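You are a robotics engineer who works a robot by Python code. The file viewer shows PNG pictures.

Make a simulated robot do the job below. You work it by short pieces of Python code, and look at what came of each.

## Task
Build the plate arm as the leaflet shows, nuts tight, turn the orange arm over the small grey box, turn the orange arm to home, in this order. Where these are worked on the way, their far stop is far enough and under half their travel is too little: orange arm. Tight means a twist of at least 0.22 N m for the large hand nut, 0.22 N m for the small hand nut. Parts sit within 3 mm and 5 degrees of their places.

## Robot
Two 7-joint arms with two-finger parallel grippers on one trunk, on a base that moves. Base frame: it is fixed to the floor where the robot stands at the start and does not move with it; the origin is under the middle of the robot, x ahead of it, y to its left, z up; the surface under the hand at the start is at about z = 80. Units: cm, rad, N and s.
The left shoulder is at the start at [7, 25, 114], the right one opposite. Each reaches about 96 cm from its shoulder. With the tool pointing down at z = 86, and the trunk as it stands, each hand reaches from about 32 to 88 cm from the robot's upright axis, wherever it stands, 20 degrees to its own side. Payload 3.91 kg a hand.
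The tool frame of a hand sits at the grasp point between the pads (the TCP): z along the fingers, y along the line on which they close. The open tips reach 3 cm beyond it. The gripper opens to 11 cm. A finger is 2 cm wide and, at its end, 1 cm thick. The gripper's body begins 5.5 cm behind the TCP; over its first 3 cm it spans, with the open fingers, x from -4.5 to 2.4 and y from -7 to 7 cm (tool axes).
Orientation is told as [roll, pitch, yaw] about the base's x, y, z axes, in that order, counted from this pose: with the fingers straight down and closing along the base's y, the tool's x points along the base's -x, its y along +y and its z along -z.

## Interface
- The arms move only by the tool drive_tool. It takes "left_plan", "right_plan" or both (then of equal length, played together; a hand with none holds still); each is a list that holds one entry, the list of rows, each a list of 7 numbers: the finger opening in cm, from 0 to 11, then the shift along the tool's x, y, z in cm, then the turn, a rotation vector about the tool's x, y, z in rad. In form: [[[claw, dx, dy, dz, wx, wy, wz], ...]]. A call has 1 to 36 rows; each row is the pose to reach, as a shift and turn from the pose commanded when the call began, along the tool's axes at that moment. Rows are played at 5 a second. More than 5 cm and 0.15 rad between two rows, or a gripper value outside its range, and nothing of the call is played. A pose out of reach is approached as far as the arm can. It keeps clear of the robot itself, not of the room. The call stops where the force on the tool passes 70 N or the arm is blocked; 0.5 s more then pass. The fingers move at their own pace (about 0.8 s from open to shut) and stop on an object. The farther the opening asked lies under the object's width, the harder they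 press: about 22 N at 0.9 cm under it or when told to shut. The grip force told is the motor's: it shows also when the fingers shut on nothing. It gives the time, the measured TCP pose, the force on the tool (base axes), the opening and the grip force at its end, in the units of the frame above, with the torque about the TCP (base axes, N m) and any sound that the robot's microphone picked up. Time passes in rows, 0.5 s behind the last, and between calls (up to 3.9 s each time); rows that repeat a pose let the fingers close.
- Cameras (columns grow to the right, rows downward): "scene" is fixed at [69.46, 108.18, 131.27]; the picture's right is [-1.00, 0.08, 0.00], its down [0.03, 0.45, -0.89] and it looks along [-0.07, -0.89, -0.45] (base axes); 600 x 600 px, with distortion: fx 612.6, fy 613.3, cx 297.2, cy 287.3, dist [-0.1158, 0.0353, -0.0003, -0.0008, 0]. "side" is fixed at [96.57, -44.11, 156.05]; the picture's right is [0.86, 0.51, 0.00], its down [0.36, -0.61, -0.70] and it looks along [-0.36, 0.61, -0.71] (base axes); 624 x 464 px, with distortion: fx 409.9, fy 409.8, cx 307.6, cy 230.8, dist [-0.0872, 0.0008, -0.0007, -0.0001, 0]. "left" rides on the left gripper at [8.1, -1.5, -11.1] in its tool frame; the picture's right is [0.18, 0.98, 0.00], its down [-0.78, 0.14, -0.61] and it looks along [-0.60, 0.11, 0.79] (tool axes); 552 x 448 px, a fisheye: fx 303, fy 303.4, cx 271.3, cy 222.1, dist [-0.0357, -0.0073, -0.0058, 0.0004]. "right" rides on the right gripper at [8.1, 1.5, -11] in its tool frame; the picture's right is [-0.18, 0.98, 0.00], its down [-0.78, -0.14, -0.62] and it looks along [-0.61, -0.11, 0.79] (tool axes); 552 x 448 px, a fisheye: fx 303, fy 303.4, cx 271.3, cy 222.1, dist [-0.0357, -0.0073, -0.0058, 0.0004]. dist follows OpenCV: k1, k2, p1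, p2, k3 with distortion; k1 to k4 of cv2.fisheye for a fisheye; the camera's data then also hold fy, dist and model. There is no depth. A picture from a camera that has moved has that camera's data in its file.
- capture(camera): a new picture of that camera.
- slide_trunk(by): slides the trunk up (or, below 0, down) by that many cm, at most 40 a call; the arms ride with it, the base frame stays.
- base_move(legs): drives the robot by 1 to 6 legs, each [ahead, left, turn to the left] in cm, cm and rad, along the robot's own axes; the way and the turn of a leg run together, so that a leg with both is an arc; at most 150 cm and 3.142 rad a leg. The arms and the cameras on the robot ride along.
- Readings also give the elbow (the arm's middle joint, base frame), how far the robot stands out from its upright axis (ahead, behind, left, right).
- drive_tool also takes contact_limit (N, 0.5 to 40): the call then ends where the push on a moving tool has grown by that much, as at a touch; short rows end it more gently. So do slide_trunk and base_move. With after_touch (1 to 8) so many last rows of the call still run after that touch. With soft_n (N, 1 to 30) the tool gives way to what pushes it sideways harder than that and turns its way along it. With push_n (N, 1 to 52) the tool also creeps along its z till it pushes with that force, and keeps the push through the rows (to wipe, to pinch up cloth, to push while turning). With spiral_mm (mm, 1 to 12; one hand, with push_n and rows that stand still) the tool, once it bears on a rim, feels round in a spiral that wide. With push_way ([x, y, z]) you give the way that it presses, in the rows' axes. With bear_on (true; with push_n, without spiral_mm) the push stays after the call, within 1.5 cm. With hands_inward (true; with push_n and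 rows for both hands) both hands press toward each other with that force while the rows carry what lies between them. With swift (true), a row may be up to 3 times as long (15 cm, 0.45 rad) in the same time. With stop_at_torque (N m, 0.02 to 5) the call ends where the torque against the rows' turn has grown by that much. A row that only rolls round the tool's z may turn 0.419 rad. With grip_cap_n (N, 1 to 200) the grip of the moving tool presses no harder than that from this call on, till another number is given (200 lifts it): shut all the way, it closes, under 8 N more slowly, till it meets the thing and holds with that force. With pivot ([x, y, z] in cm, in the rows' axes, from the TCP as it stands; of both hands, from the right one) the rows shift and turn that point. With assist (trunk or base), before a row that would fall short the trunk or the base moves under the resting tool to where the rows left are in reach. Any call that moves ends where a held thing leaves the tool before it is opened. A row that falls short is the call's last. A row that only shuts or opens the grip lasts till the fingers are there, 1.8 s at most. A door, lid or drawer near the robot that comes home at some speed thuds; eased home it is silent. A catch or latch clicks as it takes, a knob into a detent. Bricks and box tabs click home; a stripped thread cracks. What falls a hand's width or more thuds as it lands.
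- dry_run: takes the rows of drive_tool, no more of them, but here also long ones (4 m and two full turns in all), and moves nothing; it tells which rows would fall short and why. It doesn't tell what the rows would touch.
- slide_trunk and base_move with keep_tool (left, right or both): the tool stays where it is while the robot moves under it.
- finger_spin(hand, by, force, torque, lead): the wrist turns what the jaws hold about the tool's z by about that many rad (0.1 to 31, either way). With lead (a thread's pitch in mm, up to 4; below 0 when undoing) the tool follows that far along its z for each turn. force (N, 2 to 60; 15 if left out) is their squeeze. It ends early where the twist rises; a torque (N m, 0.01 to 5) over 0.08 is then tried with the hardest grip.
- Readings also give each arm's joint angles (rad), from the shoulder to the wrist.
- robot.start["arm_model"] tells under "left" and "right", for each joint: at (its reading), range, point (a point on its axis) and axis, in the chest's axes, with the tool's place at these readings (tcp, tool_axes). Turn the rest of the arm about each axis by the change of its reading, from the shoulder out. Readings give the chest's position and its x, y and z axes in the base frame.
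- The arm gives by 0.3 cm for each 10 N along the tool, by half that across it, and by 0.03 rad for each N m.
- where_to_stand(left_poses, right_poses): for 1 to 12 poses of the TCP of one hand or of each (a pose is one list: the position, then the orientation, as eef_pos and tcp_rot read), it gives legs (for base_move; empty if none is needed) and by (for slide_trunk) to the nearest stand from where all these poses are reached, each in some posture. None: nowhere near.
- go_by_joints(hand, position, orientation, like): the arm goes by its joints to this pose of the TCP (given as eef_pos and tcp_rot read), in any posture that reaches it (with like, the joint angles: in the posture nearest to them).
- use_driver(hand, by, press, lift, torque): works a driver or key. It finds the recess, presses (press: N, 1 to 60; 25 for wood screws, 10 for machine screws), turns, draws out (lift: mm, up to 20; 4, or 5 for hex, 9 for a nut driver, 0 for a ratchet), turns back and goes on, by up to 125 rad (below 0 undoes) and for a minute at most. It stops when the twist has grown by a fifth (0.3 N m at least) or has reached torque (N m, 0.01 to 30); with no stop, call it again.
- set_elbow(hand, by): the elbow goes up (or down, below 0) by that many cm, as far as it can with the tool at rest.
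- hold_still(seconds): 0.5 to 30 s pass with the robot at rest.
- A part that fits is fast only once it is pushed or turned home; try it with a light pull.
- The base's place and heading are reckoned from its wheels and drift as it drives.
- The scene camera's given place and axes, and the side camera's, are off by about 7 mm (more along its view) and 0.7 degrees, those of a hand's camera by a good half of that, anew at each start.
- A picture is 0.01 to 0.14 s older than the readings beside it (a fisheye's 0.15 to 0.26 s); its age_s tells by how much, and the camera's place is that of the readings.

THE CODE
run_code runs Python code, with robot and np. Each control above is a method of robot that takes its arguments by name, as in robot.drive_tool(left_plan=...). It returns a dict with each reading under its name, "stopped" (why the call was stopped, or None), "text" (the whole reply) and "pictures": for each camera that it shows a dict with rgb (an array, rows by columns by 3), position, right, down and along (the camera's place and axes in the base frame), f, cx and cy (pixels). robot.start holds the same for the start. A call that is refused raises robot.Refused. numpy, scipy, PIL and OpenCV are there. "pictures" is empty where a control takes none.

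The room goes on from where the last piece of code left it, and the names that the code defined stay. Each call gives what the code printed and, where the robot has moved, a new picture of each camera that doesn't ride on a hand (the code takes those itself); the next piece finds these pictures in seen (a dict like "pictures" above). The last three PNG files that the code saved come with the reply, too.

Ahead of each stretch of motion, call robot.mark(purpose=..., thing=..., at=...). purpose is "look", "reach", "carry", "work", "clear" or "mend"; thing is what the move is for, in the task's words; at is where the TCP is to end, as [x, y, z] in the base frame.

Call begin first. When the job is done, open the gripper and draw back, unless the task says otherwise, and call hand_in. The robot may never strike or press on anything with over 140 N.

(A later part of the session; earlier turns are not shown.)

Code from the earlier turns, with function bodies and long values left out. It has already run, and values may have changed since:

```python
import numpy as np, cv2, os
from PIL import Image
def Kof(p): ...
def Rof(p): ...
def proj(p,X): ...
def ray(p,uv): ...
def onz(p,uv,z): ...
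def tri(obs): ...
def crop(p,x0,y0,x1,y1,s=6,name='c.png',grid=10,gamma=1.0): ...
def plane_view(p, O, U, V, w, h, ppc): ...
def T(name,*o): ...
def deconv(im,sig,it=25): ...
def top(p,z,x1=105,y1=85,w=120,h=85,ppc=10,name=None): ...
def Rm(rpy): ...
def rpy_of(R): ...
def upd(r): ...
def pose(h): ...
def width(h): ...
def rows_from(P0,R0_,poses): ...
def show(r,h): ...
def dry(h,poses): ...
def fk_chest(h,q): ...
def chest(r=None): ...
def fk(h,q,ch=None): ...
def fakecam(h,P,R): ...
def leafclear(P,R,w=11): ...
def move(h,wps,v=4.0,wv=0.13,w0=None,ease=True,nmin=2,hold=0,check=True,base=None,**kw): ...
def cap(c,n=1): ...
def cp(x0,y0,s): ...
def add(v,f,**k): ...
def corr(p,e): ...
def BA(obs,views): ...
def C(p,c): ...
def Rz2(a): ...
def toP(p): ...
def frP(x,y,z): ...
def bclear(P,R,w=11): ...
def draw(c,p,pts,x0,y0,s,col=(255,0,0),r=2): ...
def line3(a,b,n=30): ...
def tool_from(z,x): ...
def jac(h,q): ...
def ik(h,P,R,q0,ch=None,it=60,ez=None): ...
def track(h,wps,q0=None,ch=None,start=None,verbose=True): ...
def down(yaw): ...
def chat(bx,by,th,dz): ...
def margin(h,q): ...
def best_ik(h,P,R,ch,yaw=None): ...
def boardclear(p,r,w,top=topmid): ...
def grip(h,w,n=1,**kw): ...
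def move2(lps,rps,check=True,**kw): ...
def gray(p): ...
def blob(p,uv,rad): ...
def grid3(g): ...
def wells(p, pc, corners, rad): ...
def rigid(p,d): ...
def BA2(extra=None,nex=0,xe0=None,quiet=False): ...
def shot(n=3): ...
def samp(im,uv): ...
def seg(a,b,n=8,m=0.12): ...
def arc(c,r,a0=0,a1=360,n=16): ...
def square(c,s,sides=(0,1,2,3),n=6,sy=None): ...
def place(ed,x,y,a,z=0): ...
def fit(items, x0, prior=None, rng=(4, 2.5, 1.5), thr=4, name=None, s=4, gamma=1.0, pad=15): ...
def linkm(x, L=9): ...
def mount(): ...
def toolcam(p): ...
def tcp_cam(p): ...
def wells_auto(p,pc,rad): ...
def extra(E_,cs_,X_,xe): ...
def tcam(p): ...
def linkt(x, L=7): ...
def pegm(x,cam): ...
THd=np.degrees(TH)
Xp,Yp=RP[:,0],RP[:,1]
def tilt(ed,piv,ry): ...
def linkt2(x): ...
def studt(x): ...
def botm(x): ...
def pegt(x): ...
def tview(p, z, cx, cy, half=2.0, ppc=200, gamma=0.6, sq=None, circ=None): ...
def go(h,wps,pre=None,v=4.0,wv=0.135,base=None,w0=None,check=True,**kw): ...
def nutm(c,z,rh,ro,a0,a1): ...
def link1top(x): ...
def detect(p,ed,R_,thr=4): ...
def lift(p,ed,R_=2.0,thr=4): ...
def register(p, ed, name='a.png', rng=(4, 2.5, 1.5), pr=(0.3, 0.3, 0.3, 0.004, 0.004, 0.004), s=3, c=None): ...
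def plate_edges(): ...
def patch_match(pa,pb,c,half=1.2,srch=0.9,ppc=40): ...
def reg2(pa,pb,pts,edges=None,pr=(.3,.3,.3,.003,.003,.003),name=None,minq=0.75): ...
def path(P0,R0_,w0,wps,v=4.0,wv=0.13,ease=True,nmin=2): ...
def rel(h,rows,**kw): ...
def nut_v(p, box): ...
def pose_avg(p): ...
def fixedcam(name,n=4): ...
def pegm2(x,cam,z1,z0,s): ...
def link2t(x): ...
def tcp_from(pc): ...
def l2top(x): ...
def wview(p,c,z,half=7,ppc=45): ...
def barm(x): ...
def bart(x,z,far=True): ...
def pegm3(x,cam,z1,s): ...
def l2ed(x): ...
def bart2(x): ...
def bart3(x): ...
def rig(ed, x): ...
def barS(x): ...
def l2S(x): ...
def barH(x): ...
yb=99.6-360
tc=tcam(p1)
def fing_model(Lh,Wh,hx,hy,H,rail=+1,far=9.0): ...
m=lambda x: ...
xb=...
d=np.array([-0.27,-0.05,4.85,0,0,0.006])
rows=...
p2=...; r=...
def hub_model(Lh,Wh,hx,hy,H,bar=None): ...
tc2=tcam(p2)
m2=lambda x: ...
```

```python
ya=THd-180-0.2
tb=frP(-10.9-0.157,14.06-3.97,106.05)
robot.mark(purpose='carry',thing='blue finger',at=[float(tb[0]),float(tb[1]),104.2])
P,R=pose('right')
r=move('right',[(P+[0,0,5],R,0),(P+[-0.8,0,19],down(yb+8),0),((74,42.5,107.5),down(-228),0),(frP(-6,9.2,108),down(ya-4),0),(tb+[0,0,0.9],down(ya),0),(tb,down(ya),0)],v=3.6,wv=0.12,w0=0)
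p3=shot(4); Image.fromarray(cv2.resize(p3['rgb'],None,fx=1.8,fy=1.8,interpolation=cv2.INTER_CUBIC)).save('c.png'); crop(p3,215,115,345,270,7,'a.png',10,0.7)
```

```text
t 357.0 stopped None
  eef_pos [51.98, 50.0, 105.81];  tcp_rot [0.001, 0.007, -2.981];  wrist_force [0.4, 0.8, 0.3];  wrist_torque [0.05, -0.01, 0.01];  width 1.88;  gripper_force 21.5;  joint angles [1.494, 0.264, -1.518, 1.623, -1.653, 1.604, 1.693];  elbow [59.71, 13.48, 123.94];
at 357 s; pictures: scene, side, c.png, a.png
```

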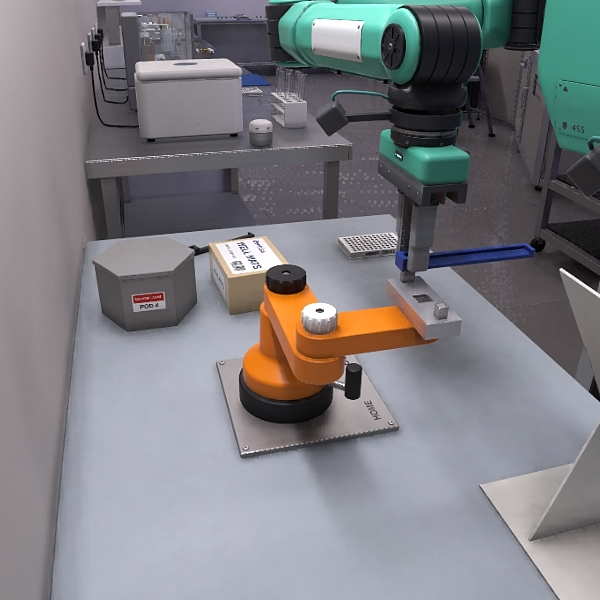

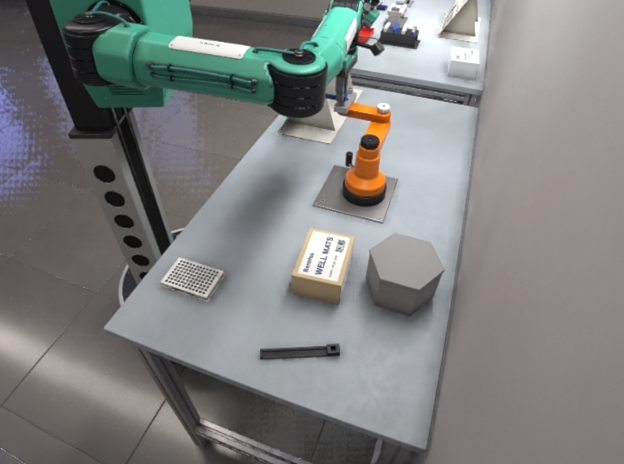

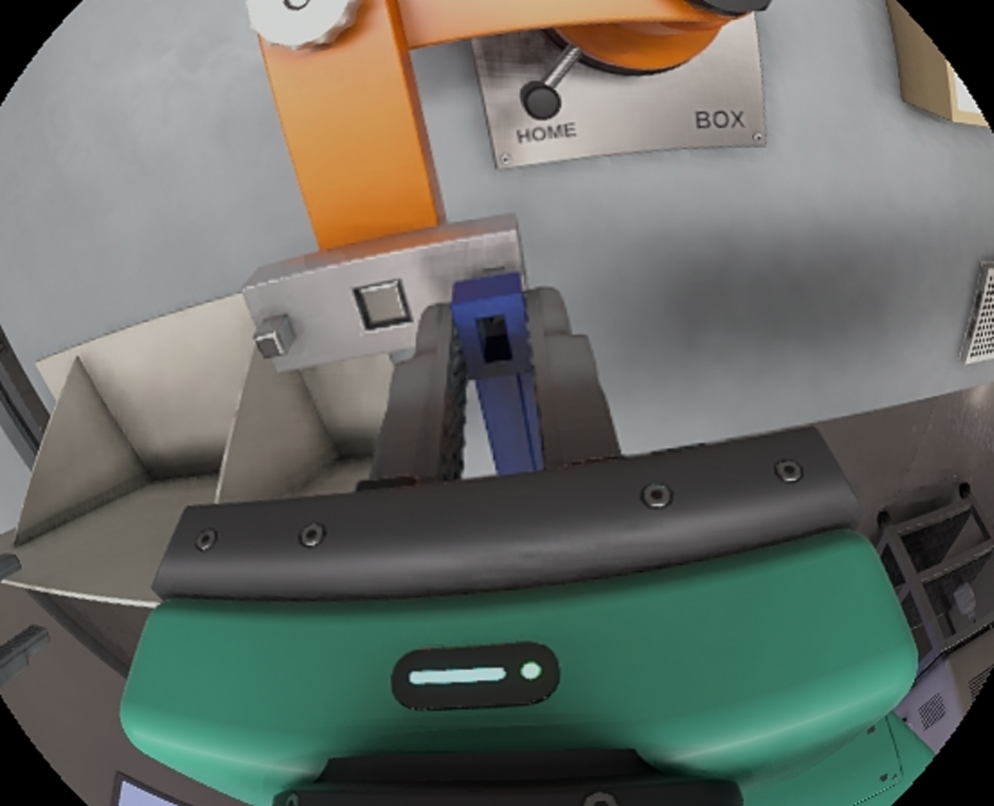

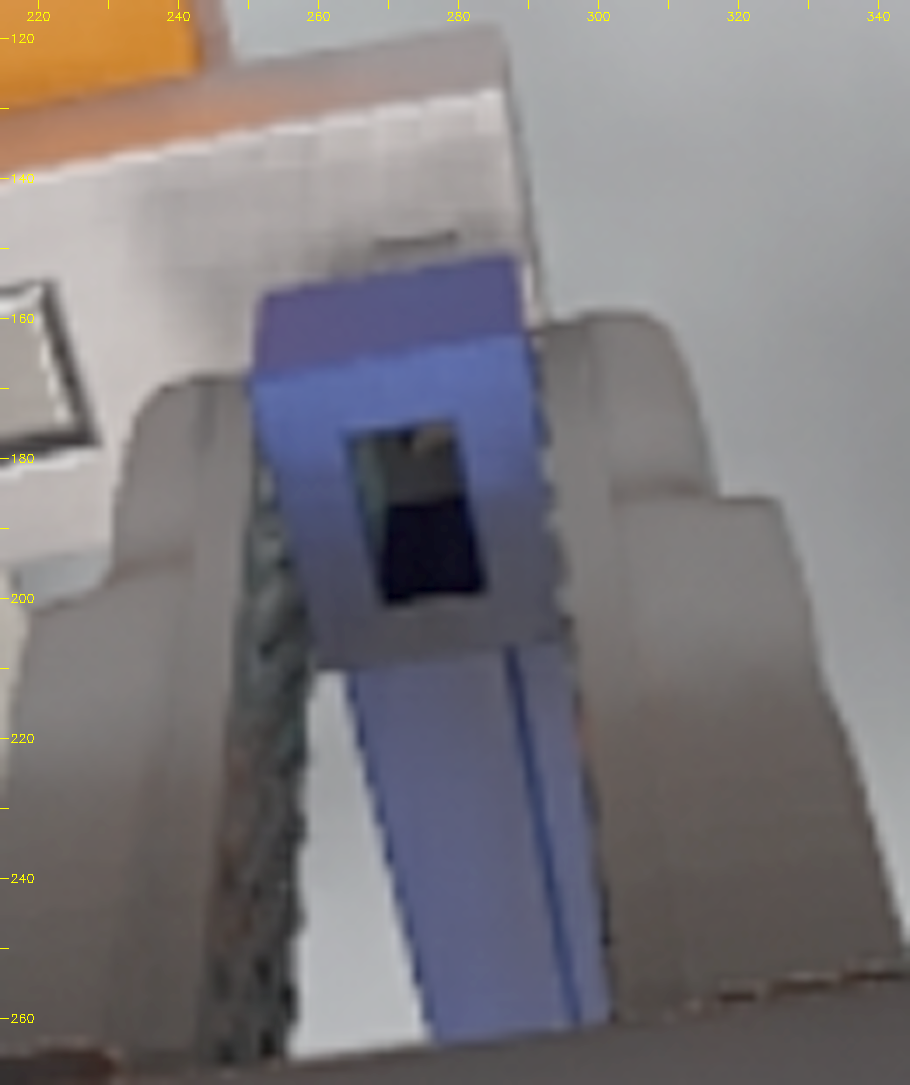

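```python
tc3=tcam(p3)
Pm,Rm_=pose_avg(p3); print(Pm, rpy_of(Rm_))
print('expected peg foot in tool',Rm_.T@(frP(-10.9,14.06-3.97,100.83)-Pm))
crop(p3,125,105,305,215,6,'a.png',10,1.0)
Image.fromarray(tview(p3,5.0,0.15,-3.9,half=6.5,ppc=80,gamma=1.0)).save('b.png')
print(onz(tc3,[(268.2,149.4),(279.8,147.8),(286.3,127.3),(220,140.5)],5.0).round(3))
```

```text
[ 51.91327099  49.95992384 105.89301094] [ 5.43997724e-04  5.60333381e-03 -2.98115800e+00]
expected peg foot in tool [0.1738726  0.01795512 5.06407522]
[[ 0.935 -0.172  5.   ]
 [ 0.917  0.505  5.   ]
 [ 2.113  1.072  5.   ]
 [ 2.034 -2.785  5.   ]]
at 357 s; pictures: a.png, b.png
```

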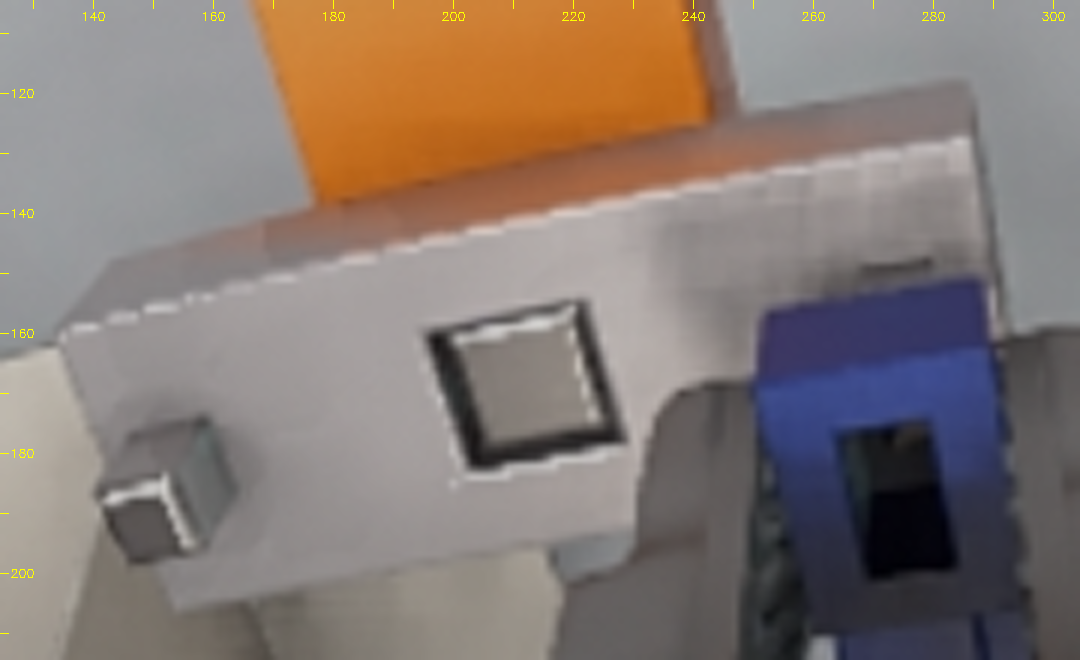

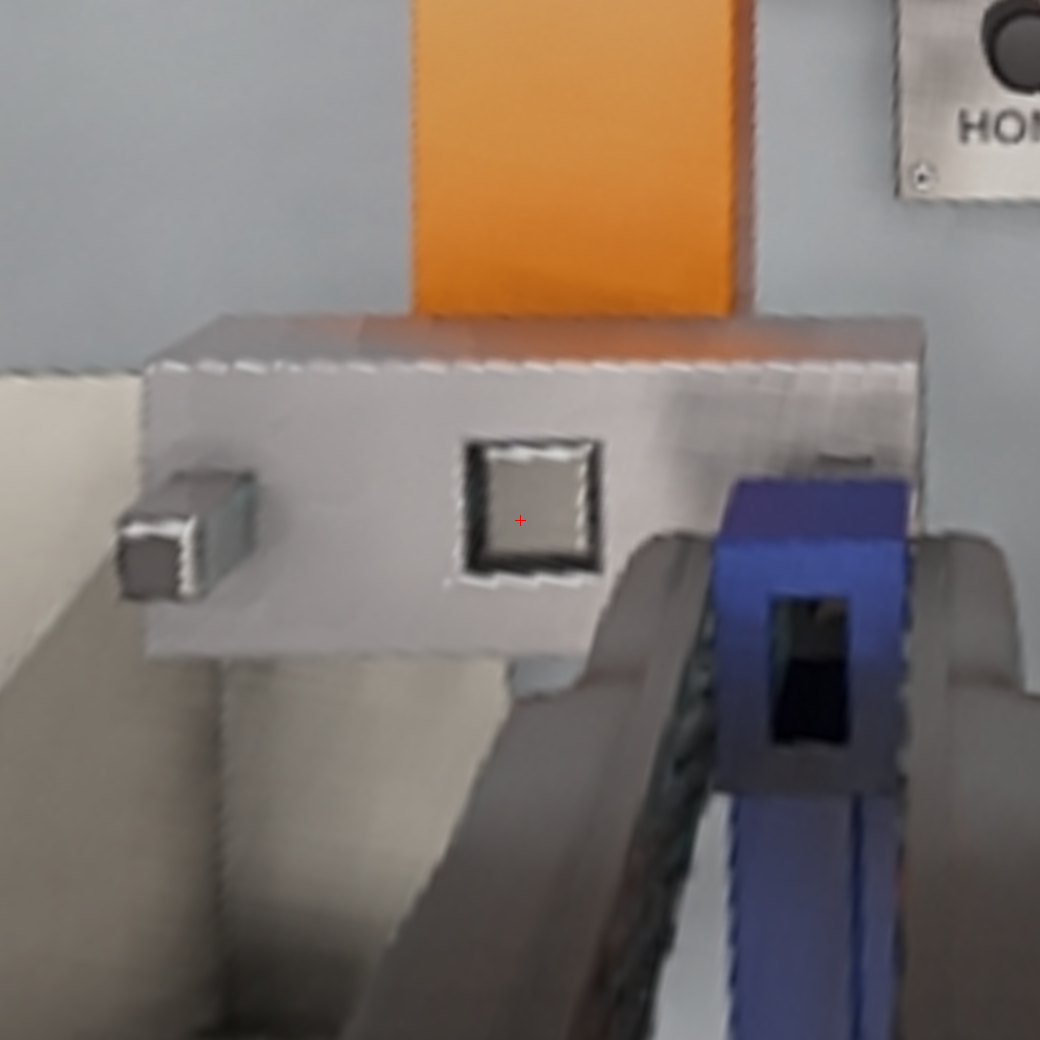

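```python
S_=fixedcam('scene',8)
# crossbar model in its own frame (tool-like axes: x along +Xp, y along -Yp, z down), origin = top centre
def cb_model(Wc,Lc,hs,py,ps,ph,oy,ox,ow):
    ed=[seg((Wc/2,-Lc/2,0),(Wc/2,Lc/2,0),14),seg((-Wc/2,-Lc/2,0),(-Wc/2,-0.6,0),8),seg((-Wc/2,-Lc/2,0),(Wc/2,-Lc/2,0),3,0.0)]
    ed[2]=seg((0.7,-Lc/2,0),(Wc/2,-Lc/2,0),4)
    ed+=[seg((0.6,Lc/2,0),(Wc/2,Lc/2,0),4)]+square((0,0,0),hs,(0,1,2,3),5)
    ed+=square((0,-py,0),ps,(0,1),4)+square((0,-py,-ph),ps*0.85,(2,3),4)
    ed+=[seg((ox/2,oy-ow/2,0),(ox/2,oy+ow/2,0),4,0.2)]
    return ed
for z0 in (5.0,5.15):
    mc=lambda x: place(cb_model(x[3],x[4],x[5],x[6],x[7],x[8],x[6],x[9],0.6),x[0],x[1],x[2],z0)
    xc=fit([(tc3,mc)],[0.28,-3.73,0,3.62,9.65,1.72,3.92,1.0,1.2,1.3],[1,1,.1,.3,.3,.3,.3,.3,.3,.3],rng=(2,1.5),name='a.png',s=6)
c=crop(S_,380,240,470,345,10,None,10,0.8)
Pm,Rm_=pose_avg(p3)
draw(c,S_,np.concatenate([e[0] for e in place(square((0,0,0),2.54,(0,1,2,3),5,1.95)+square((0,0,1.43),2.54,(0,1,2,3),5,1.95),0.157,0,0,1.9)])@Rm_.T+Pm,380,240,10,(255,0,0),1)
draw(c,S_,np.concatenate([e[0] for e in place(square((0,0,0),3.62,(0,1,2,3),12,9.65)+square((0,3.92,0),1.3,(0,1,2,3),4,0.6)+square((0,3.92,-1.2),1.3,(0,1,2,3),4,0.6),0.25,-3.75,0,5.06)])@Rm_.T+Pm,380,240,10,(0,255,0),1)
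Image.fromarray(c).save('b.png')
```

```text
fit [ 3.200e-01 -3.747e+00 -2.000e-03  3.619e+00  9.638e+00  1.703e+00
  3.906e+00  9.140e-01  1.430e+00  1.244e+00] med px 0.12 n ['68/70']
fit [ 2.480e-01 -3.793e+00 -1.000e-03  3.655e+00  9.716e+00  1.718e+00
  3.940e+00  9.240e-01  1.414e+00  1.259e+00] med px 0.15 n ['63/70']
at 357 s; pictures: a.png, b.png
```

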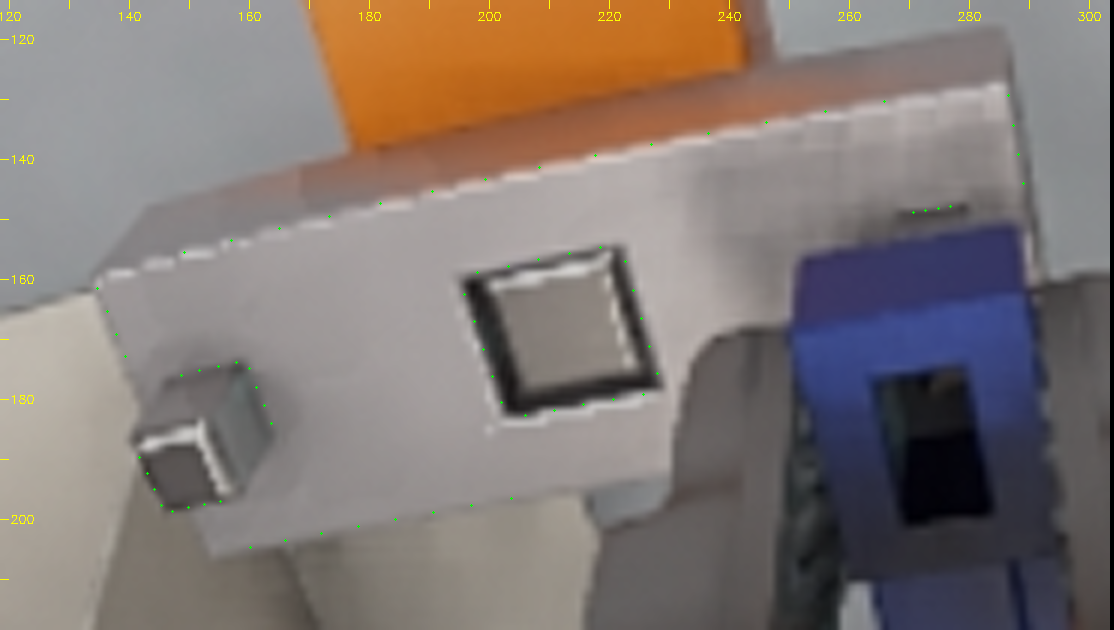

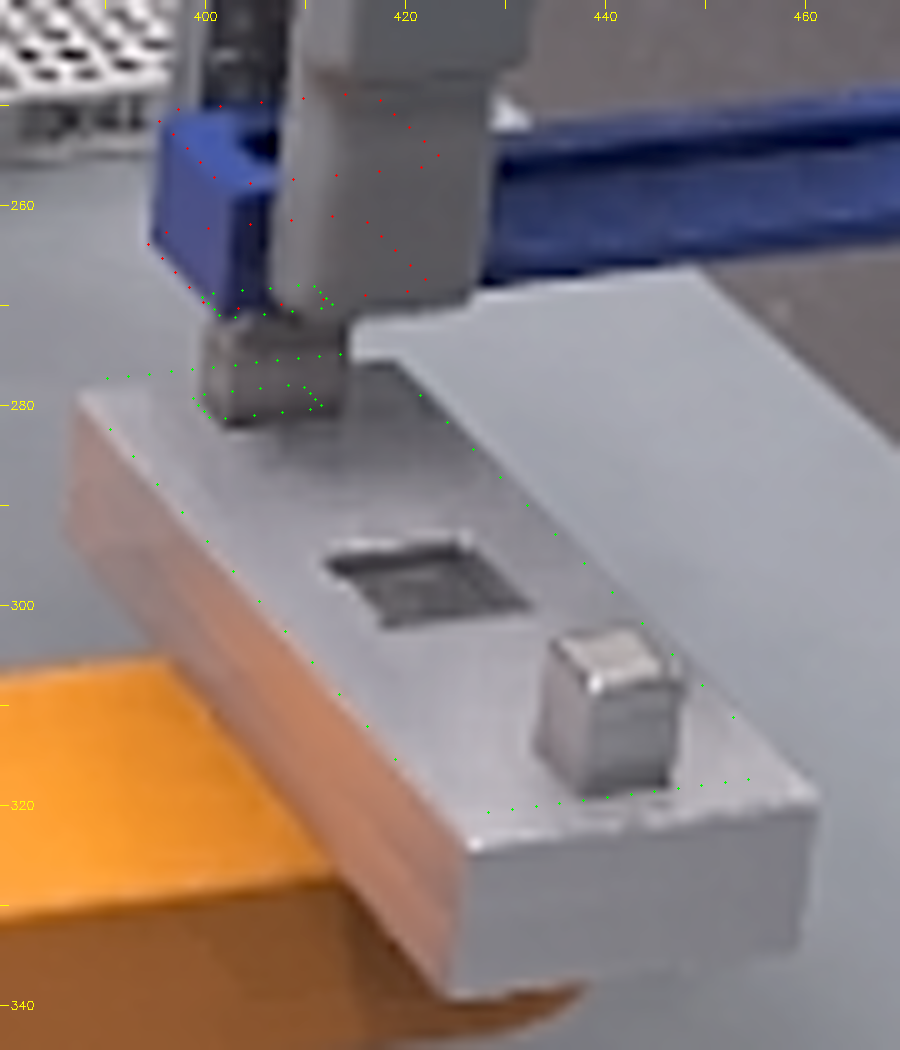

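```python
rows=[[0,0.07,0.147,dz,0,0,0] for dz in (0.1,0.2,0.45,0.75,1.05,1.35,1.6,1.8,1.95,2.1)]
r=rel('right',rows,contact_limit=7); print(r.get('heard'))
p4=shot(4); crop(p4,125,105,345,270,5,'a.png',10,0.8)
S_=fixedcam('scene',6); crop(S_,380,230,550,345,6,'b.png',10,0.8);
```

```text
t 359.7 stopped stopped in row 10 (right hand): the force on the tool changed by as much as was asked; the commanded pose now lies on the row's line, as far along as the tool got
  eef_pos [52.03, 49.9, 104.2];  tcp_rot [-0.003, 0.004, -2.983];  wrist_force [-0.9, -0.6, 1.3];  wrist_torque [0.06, 0.01, -0.01];  width 1.88;  gripper_force 22.2;  joint angles [1.471, 0.267, -1.532, 1.62, -1.674, 1.583, 1.688];  elbow [59.74, 13.2, 122.95];
snap
at 360 s; pictures: scene, side, a.png, b.png
```

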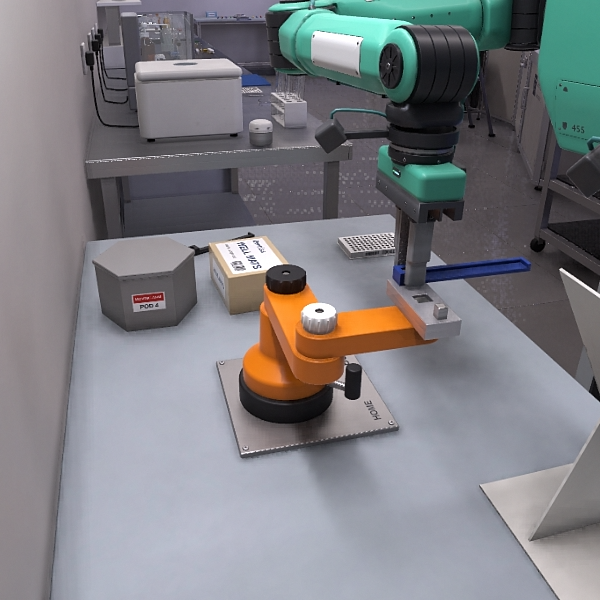

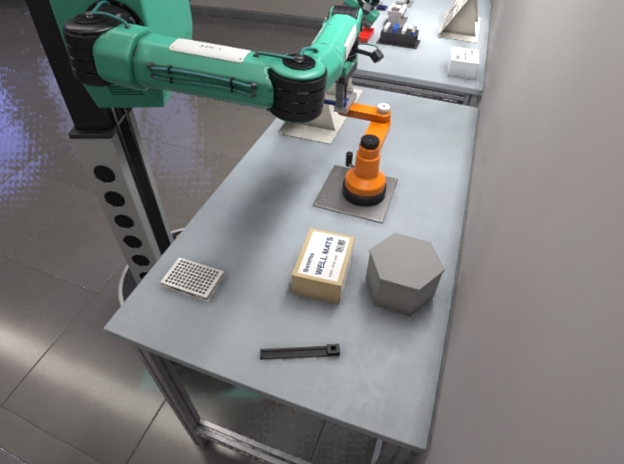

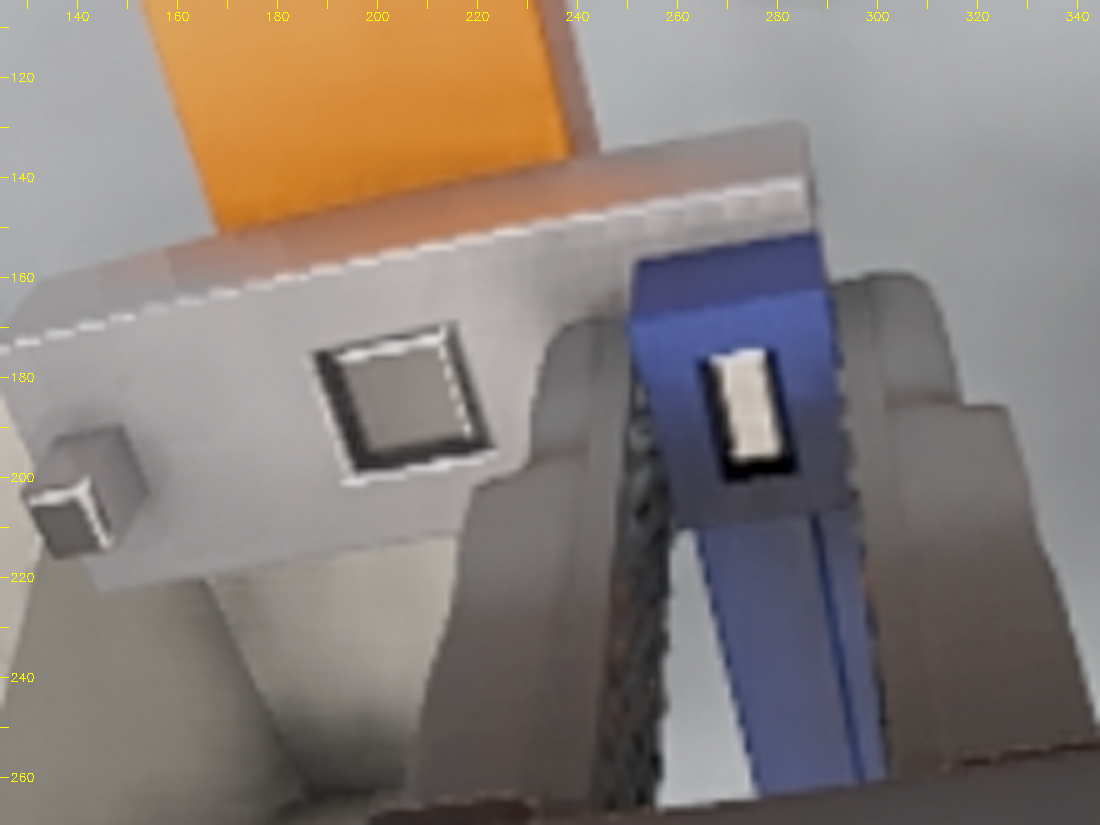

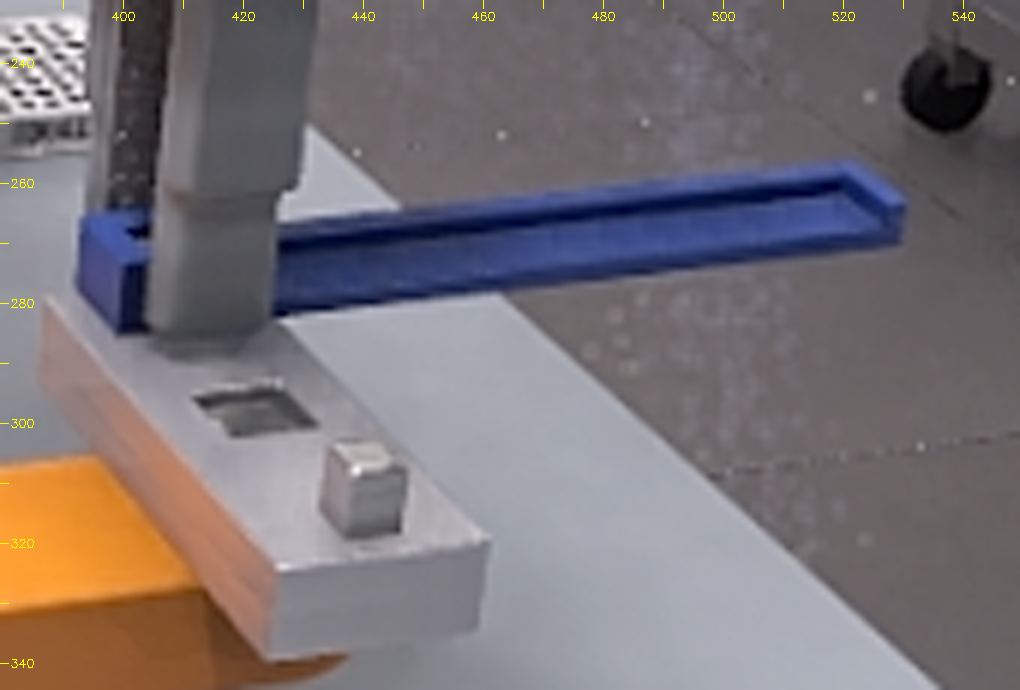

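```python
kh=np.array([80.06,-6.66,81.37]); yk=-146.9
P,R=pose('right')
robot.mark(purpose='reach',thing='black finger',at=[80.06,-6.66,83.3])
r=go('right',[(P+[0,0,3.6],R,3.6),((57,40,109),down(-167),3.8),((72,10,104),down(-155),4.0),((79.6,-5.8,94),down(yk-1),4.0),((80.06,-6.66,88.4),down(yk),4.0)],pre=[3.4,3.4],v=4.2)
p1=shot(4); Image.fromarray(cv2.resize(p1['rgb'],None,fx=1.8,fy=1.8,interpolation=cv2.INTER_CUBIC)).save('c.png')
Pm,Rm_=pose_avg(p1); print(Pm, rpy_of(Rm_)); ek=Rm_.T@(kh-Pm); print('expected in tool',ek)
tc=tcam(p1)
m=lambda x: place(fing_model(*x[3:8],rail=-1,far=11),x[0],x[1],x[2],ek[2])
xb=fit([(tc,m)],[ek[0],ek[1],0,2.53,2.0,1.15,1.15,1.43],[1,1,.2,.1,.1,.2,.2,.1],rng=(4,2.5,1.5),name='a.png',s=6,gamma=0.5)
Image.fromarray(tview(p1,ek[2],ek[0],ek[1],half=3,ppc=150,gamma=0.45)).save('b.png')
```

```text
t 365.8 stopped None
  eef_pos [80.12, -6.76, 88.48];  tcp_rot [-0.001, 0.004, -2.564];  wrist_force [-0.2, 0.0, -1.3];  wrist_torque [-0.01, -0.01, 0.0];  width 3.9;  gripper_force 0.2;  joint angles [1.206, 1.272, -1.599, 1.372, -1.602, 1.175, 0.024];  elbow [50.49, -24.58, 121.73];
[80.13817669 -6.74255628 88.47749473] [-1.39688376e-03  3.09493573e-03 -2.56321750e+00]
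expected in tool [-0.04232796 -0.10193674  7.1075471 ]
fit [-0.056 -0.34  -0.003  2.507  2.018  1.109  1.111  1.491] med px 0.13 n ['72/72']
at 366 s; pictures: scene, side, c.png, a.png, b.png
```

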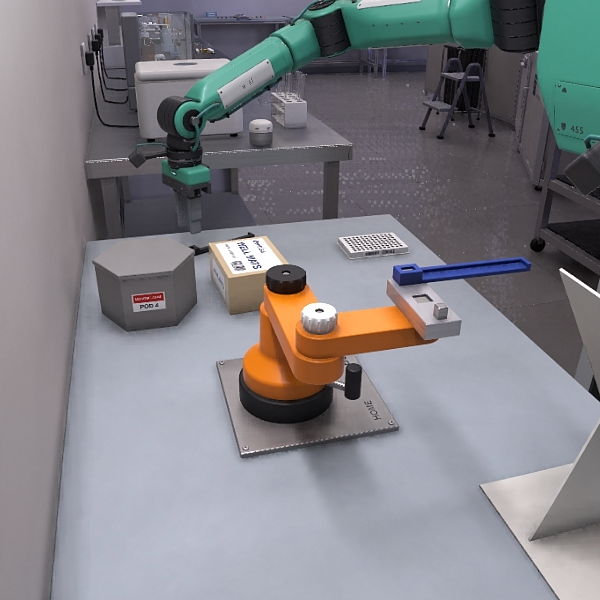

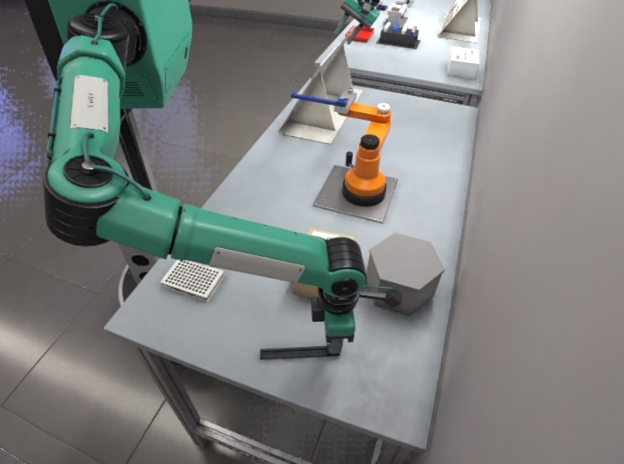

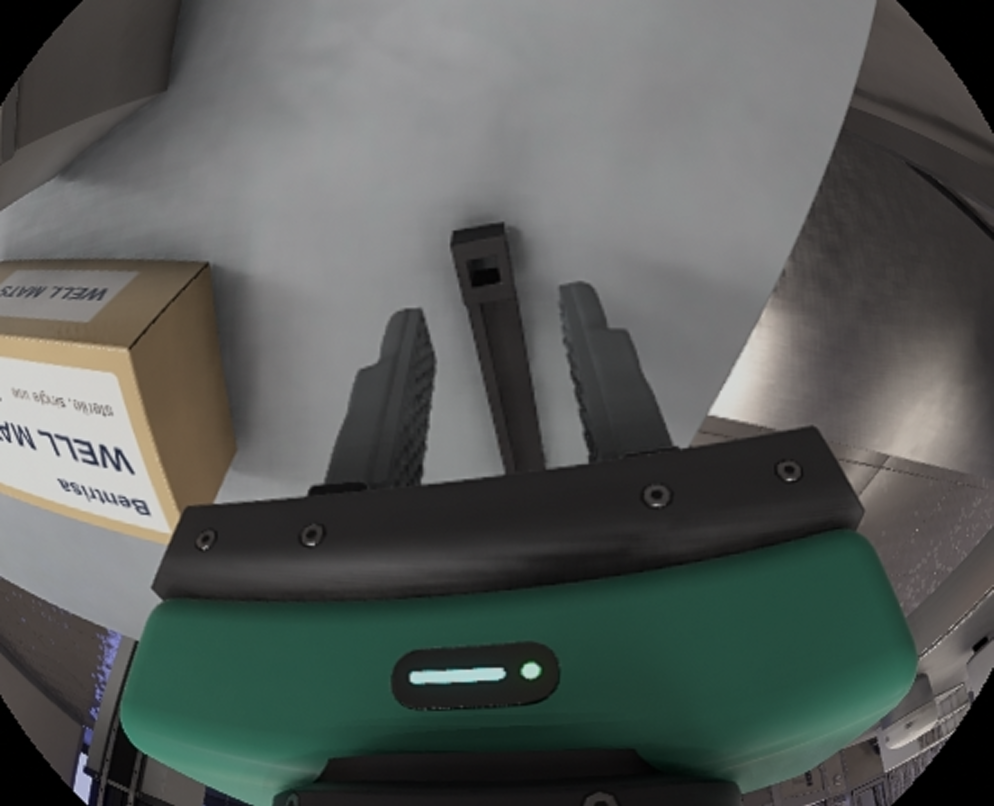

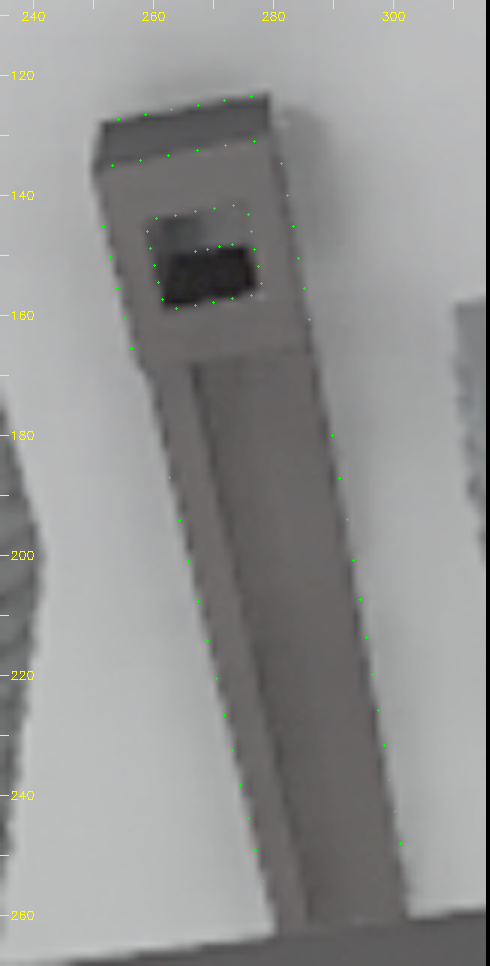

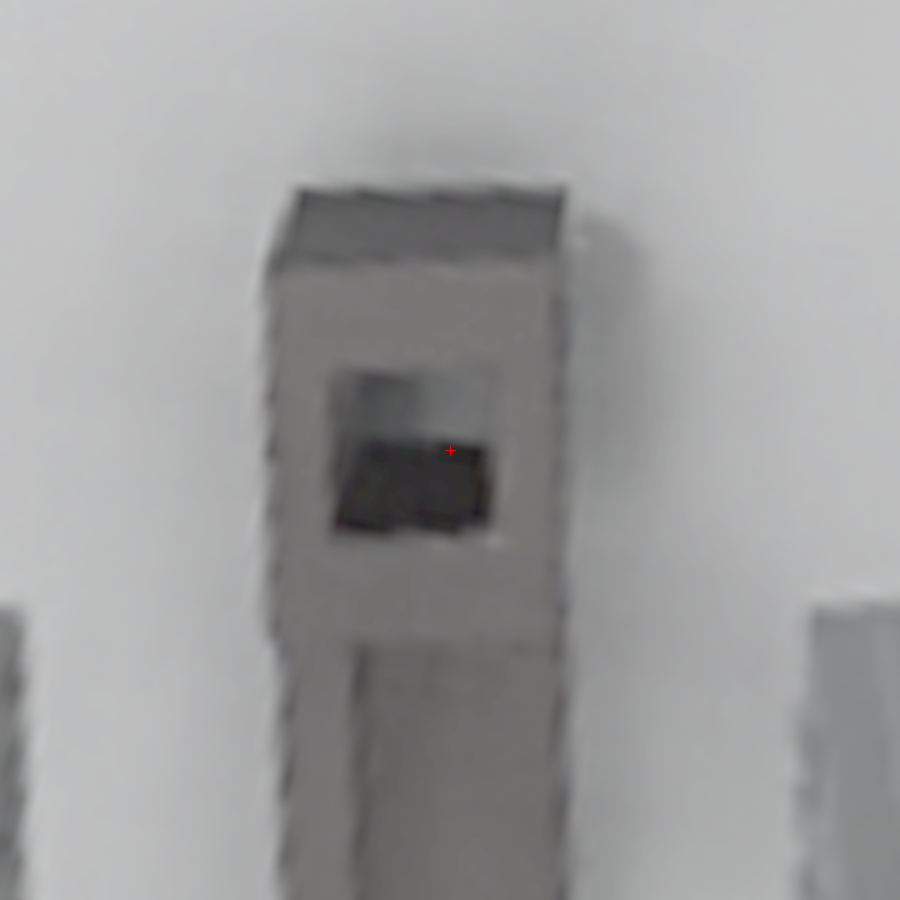

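```python
d=np.array([-0.03,-0.34,5.15,0,0,-0.003])
rows=[[w]+list(d*np.array([min(1,s*1.6)]*2+[s]+[min(1,s*1.6)]*3)) for s,w in zip([0.2,0.45,0.7,0.88,0.97,1.0],[4,3.7,3.4,3.1,3.0,3.0])]
r=rel('right',rows,contact_limit=8)
if r['stopped'] is None:
    r=grip('right',0)
    p2=shot(4); tc2=tcam(p2)
    m2=lambda x: place(hub_model(*x[4:9],bar=x[9]),x[0],x[1],x[3],x[2])
    xk=fit([(tc2,m2)],[0.0,0,1.95,0,2.53,1.88,1.11,1.11,1.43,0.5],[1,1,.1,.2,.03,.05,.05,.05,.05,.3],rng=(3,2,1.5),thr=2,name='a.png',s=7,gamma=0.45)
```

```text
t 368.7 stopped None
  eef_pos [80.07, -6.33, 83.28];  tcp_rot [-0.005, 0.001, -2.556];  wrist_force [0.9, -0.6, -0.5];  wrist_torque [-0.03, 0.02, 0.0];  width 3.02;  gripper_force 0.0;  joint angles [1.124, 1.215, -1.611, 1.299, -1.597, 1.082, 0.005];  elbow [51.23, -23.14, 120.0];
t 369.3 stopped None
  eef_pos [80.11, -6.41, 83.3];  tcp_rot [-0.005, -0.001, -2.556];  wrist_force [-0.7, -0.1, 0.2];  wrist_torque [0.02, -0.02, 0.02];  width 1.91;  gripper_force 22.1;  joint angles [1.124, 1.215, -1.611, 1.299, -1.595, 1.084, 0.003];  elbow [51.23, -23.14, 120.0];
fit [ 0.033  0.003  1.93  -0.01   2.535  1.923  1.077  1.077  1.449  0.311] med px 0.19 n ['50/55']
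at 369 s; pictures: scene, side, a.png
```

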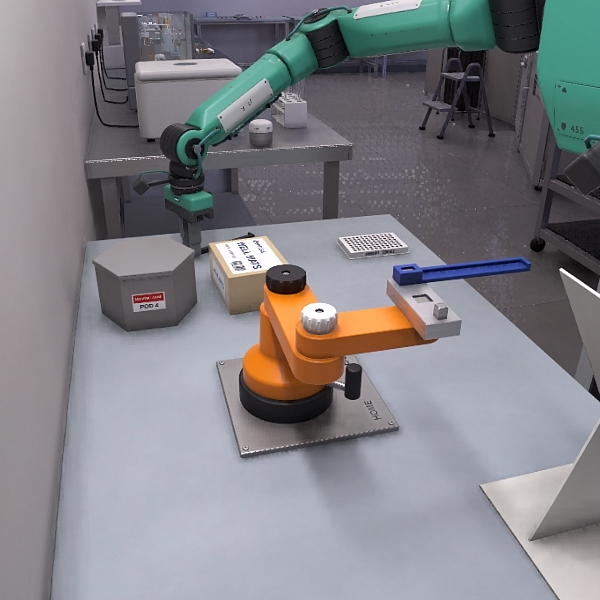

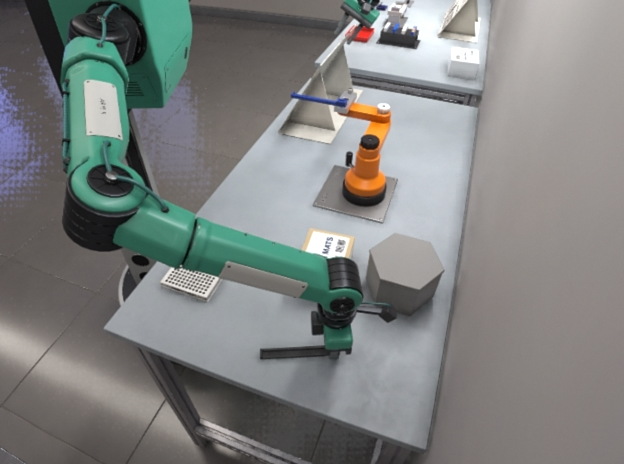

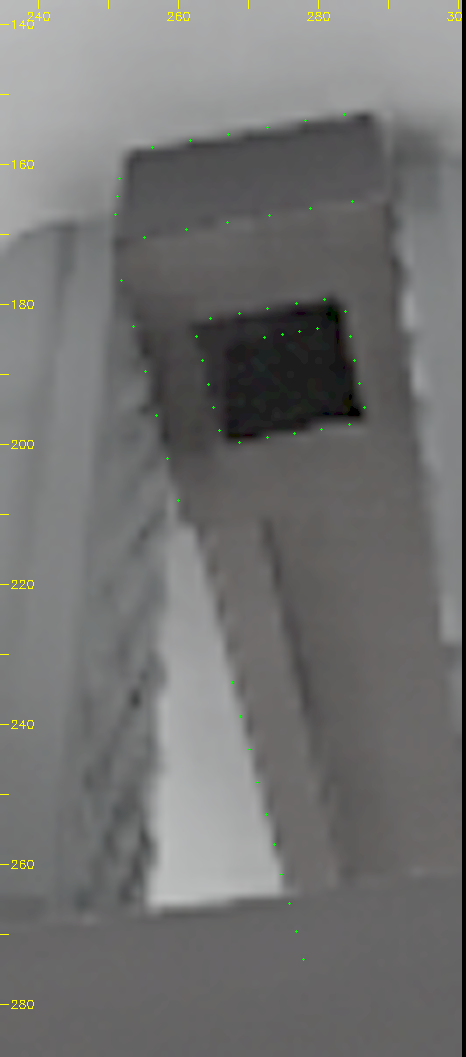

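```python
Xp3=np.r_[Xp[:2],0]; Yp3=np.r_[Yp[:2],0]
tk=np.array([52.0,49.88,106.2])+(0.157-0.033)*Xp3+7.86*Yp3; print(tk,toP(tk))
robot.mark(purpose='carry',thing='black finger',at=[float(tk[0]),float(tk[1]),104.25])
P,R=pose('right'); ya2=-170.8
r=move('right',[(P+[0,0,5],R,0),(P+[-2,3,15],down(-150),0),((68,22,107),down(-162),0),(tk-9*Yp3+1.0*Xp3+[0,0,2.2],down(ya2),0),(tk-0.8*Yp3+[0,0,1.0],down(ya2),0),(tk,down(ya2),0)],v=3.6,wv=0.12,w0=0)
p3=shot(4); crop(p3,205,105,405,270,5,'a.png',10,0.7)
tc3=tcam(p3); Pm,Rm_=pose_avg(p3); print(Pm, rpy_of(Rm_))
Image.fromarray(tview(p3,Pm[2]-100.8,0.0,3.9,half=6.5,ppc=80,gamma=0.8)).save('b.png')
```

```text
[ 50.80175402  57.64911723 106.2       ] [[-10.90599594  17.87904286 106.2       ]]
t 375.6 stopped None
  eef_pos [50.7, 57.88, 105.9];  tcp_rot [0.001, 0.002, -2.979];  wrist_force [-0.6, -0.2, -0.6];  wrist_torque [0.03, -0.03, 0.0];  width 1.91;  gripper_force 22.2;  joint angles [1.475, 0.061, -1.499, 1.368, -1.684, 1.613, 1.635];  elbow [56.78, 20.82, 123.71];
[ 50.70094227  57.85455944 105.95054307] [ 9.15094154e-04  1.47773736e-03 -2.97851544e+00]
at 376 s; pictures: scene, side, a.png, b.png
```

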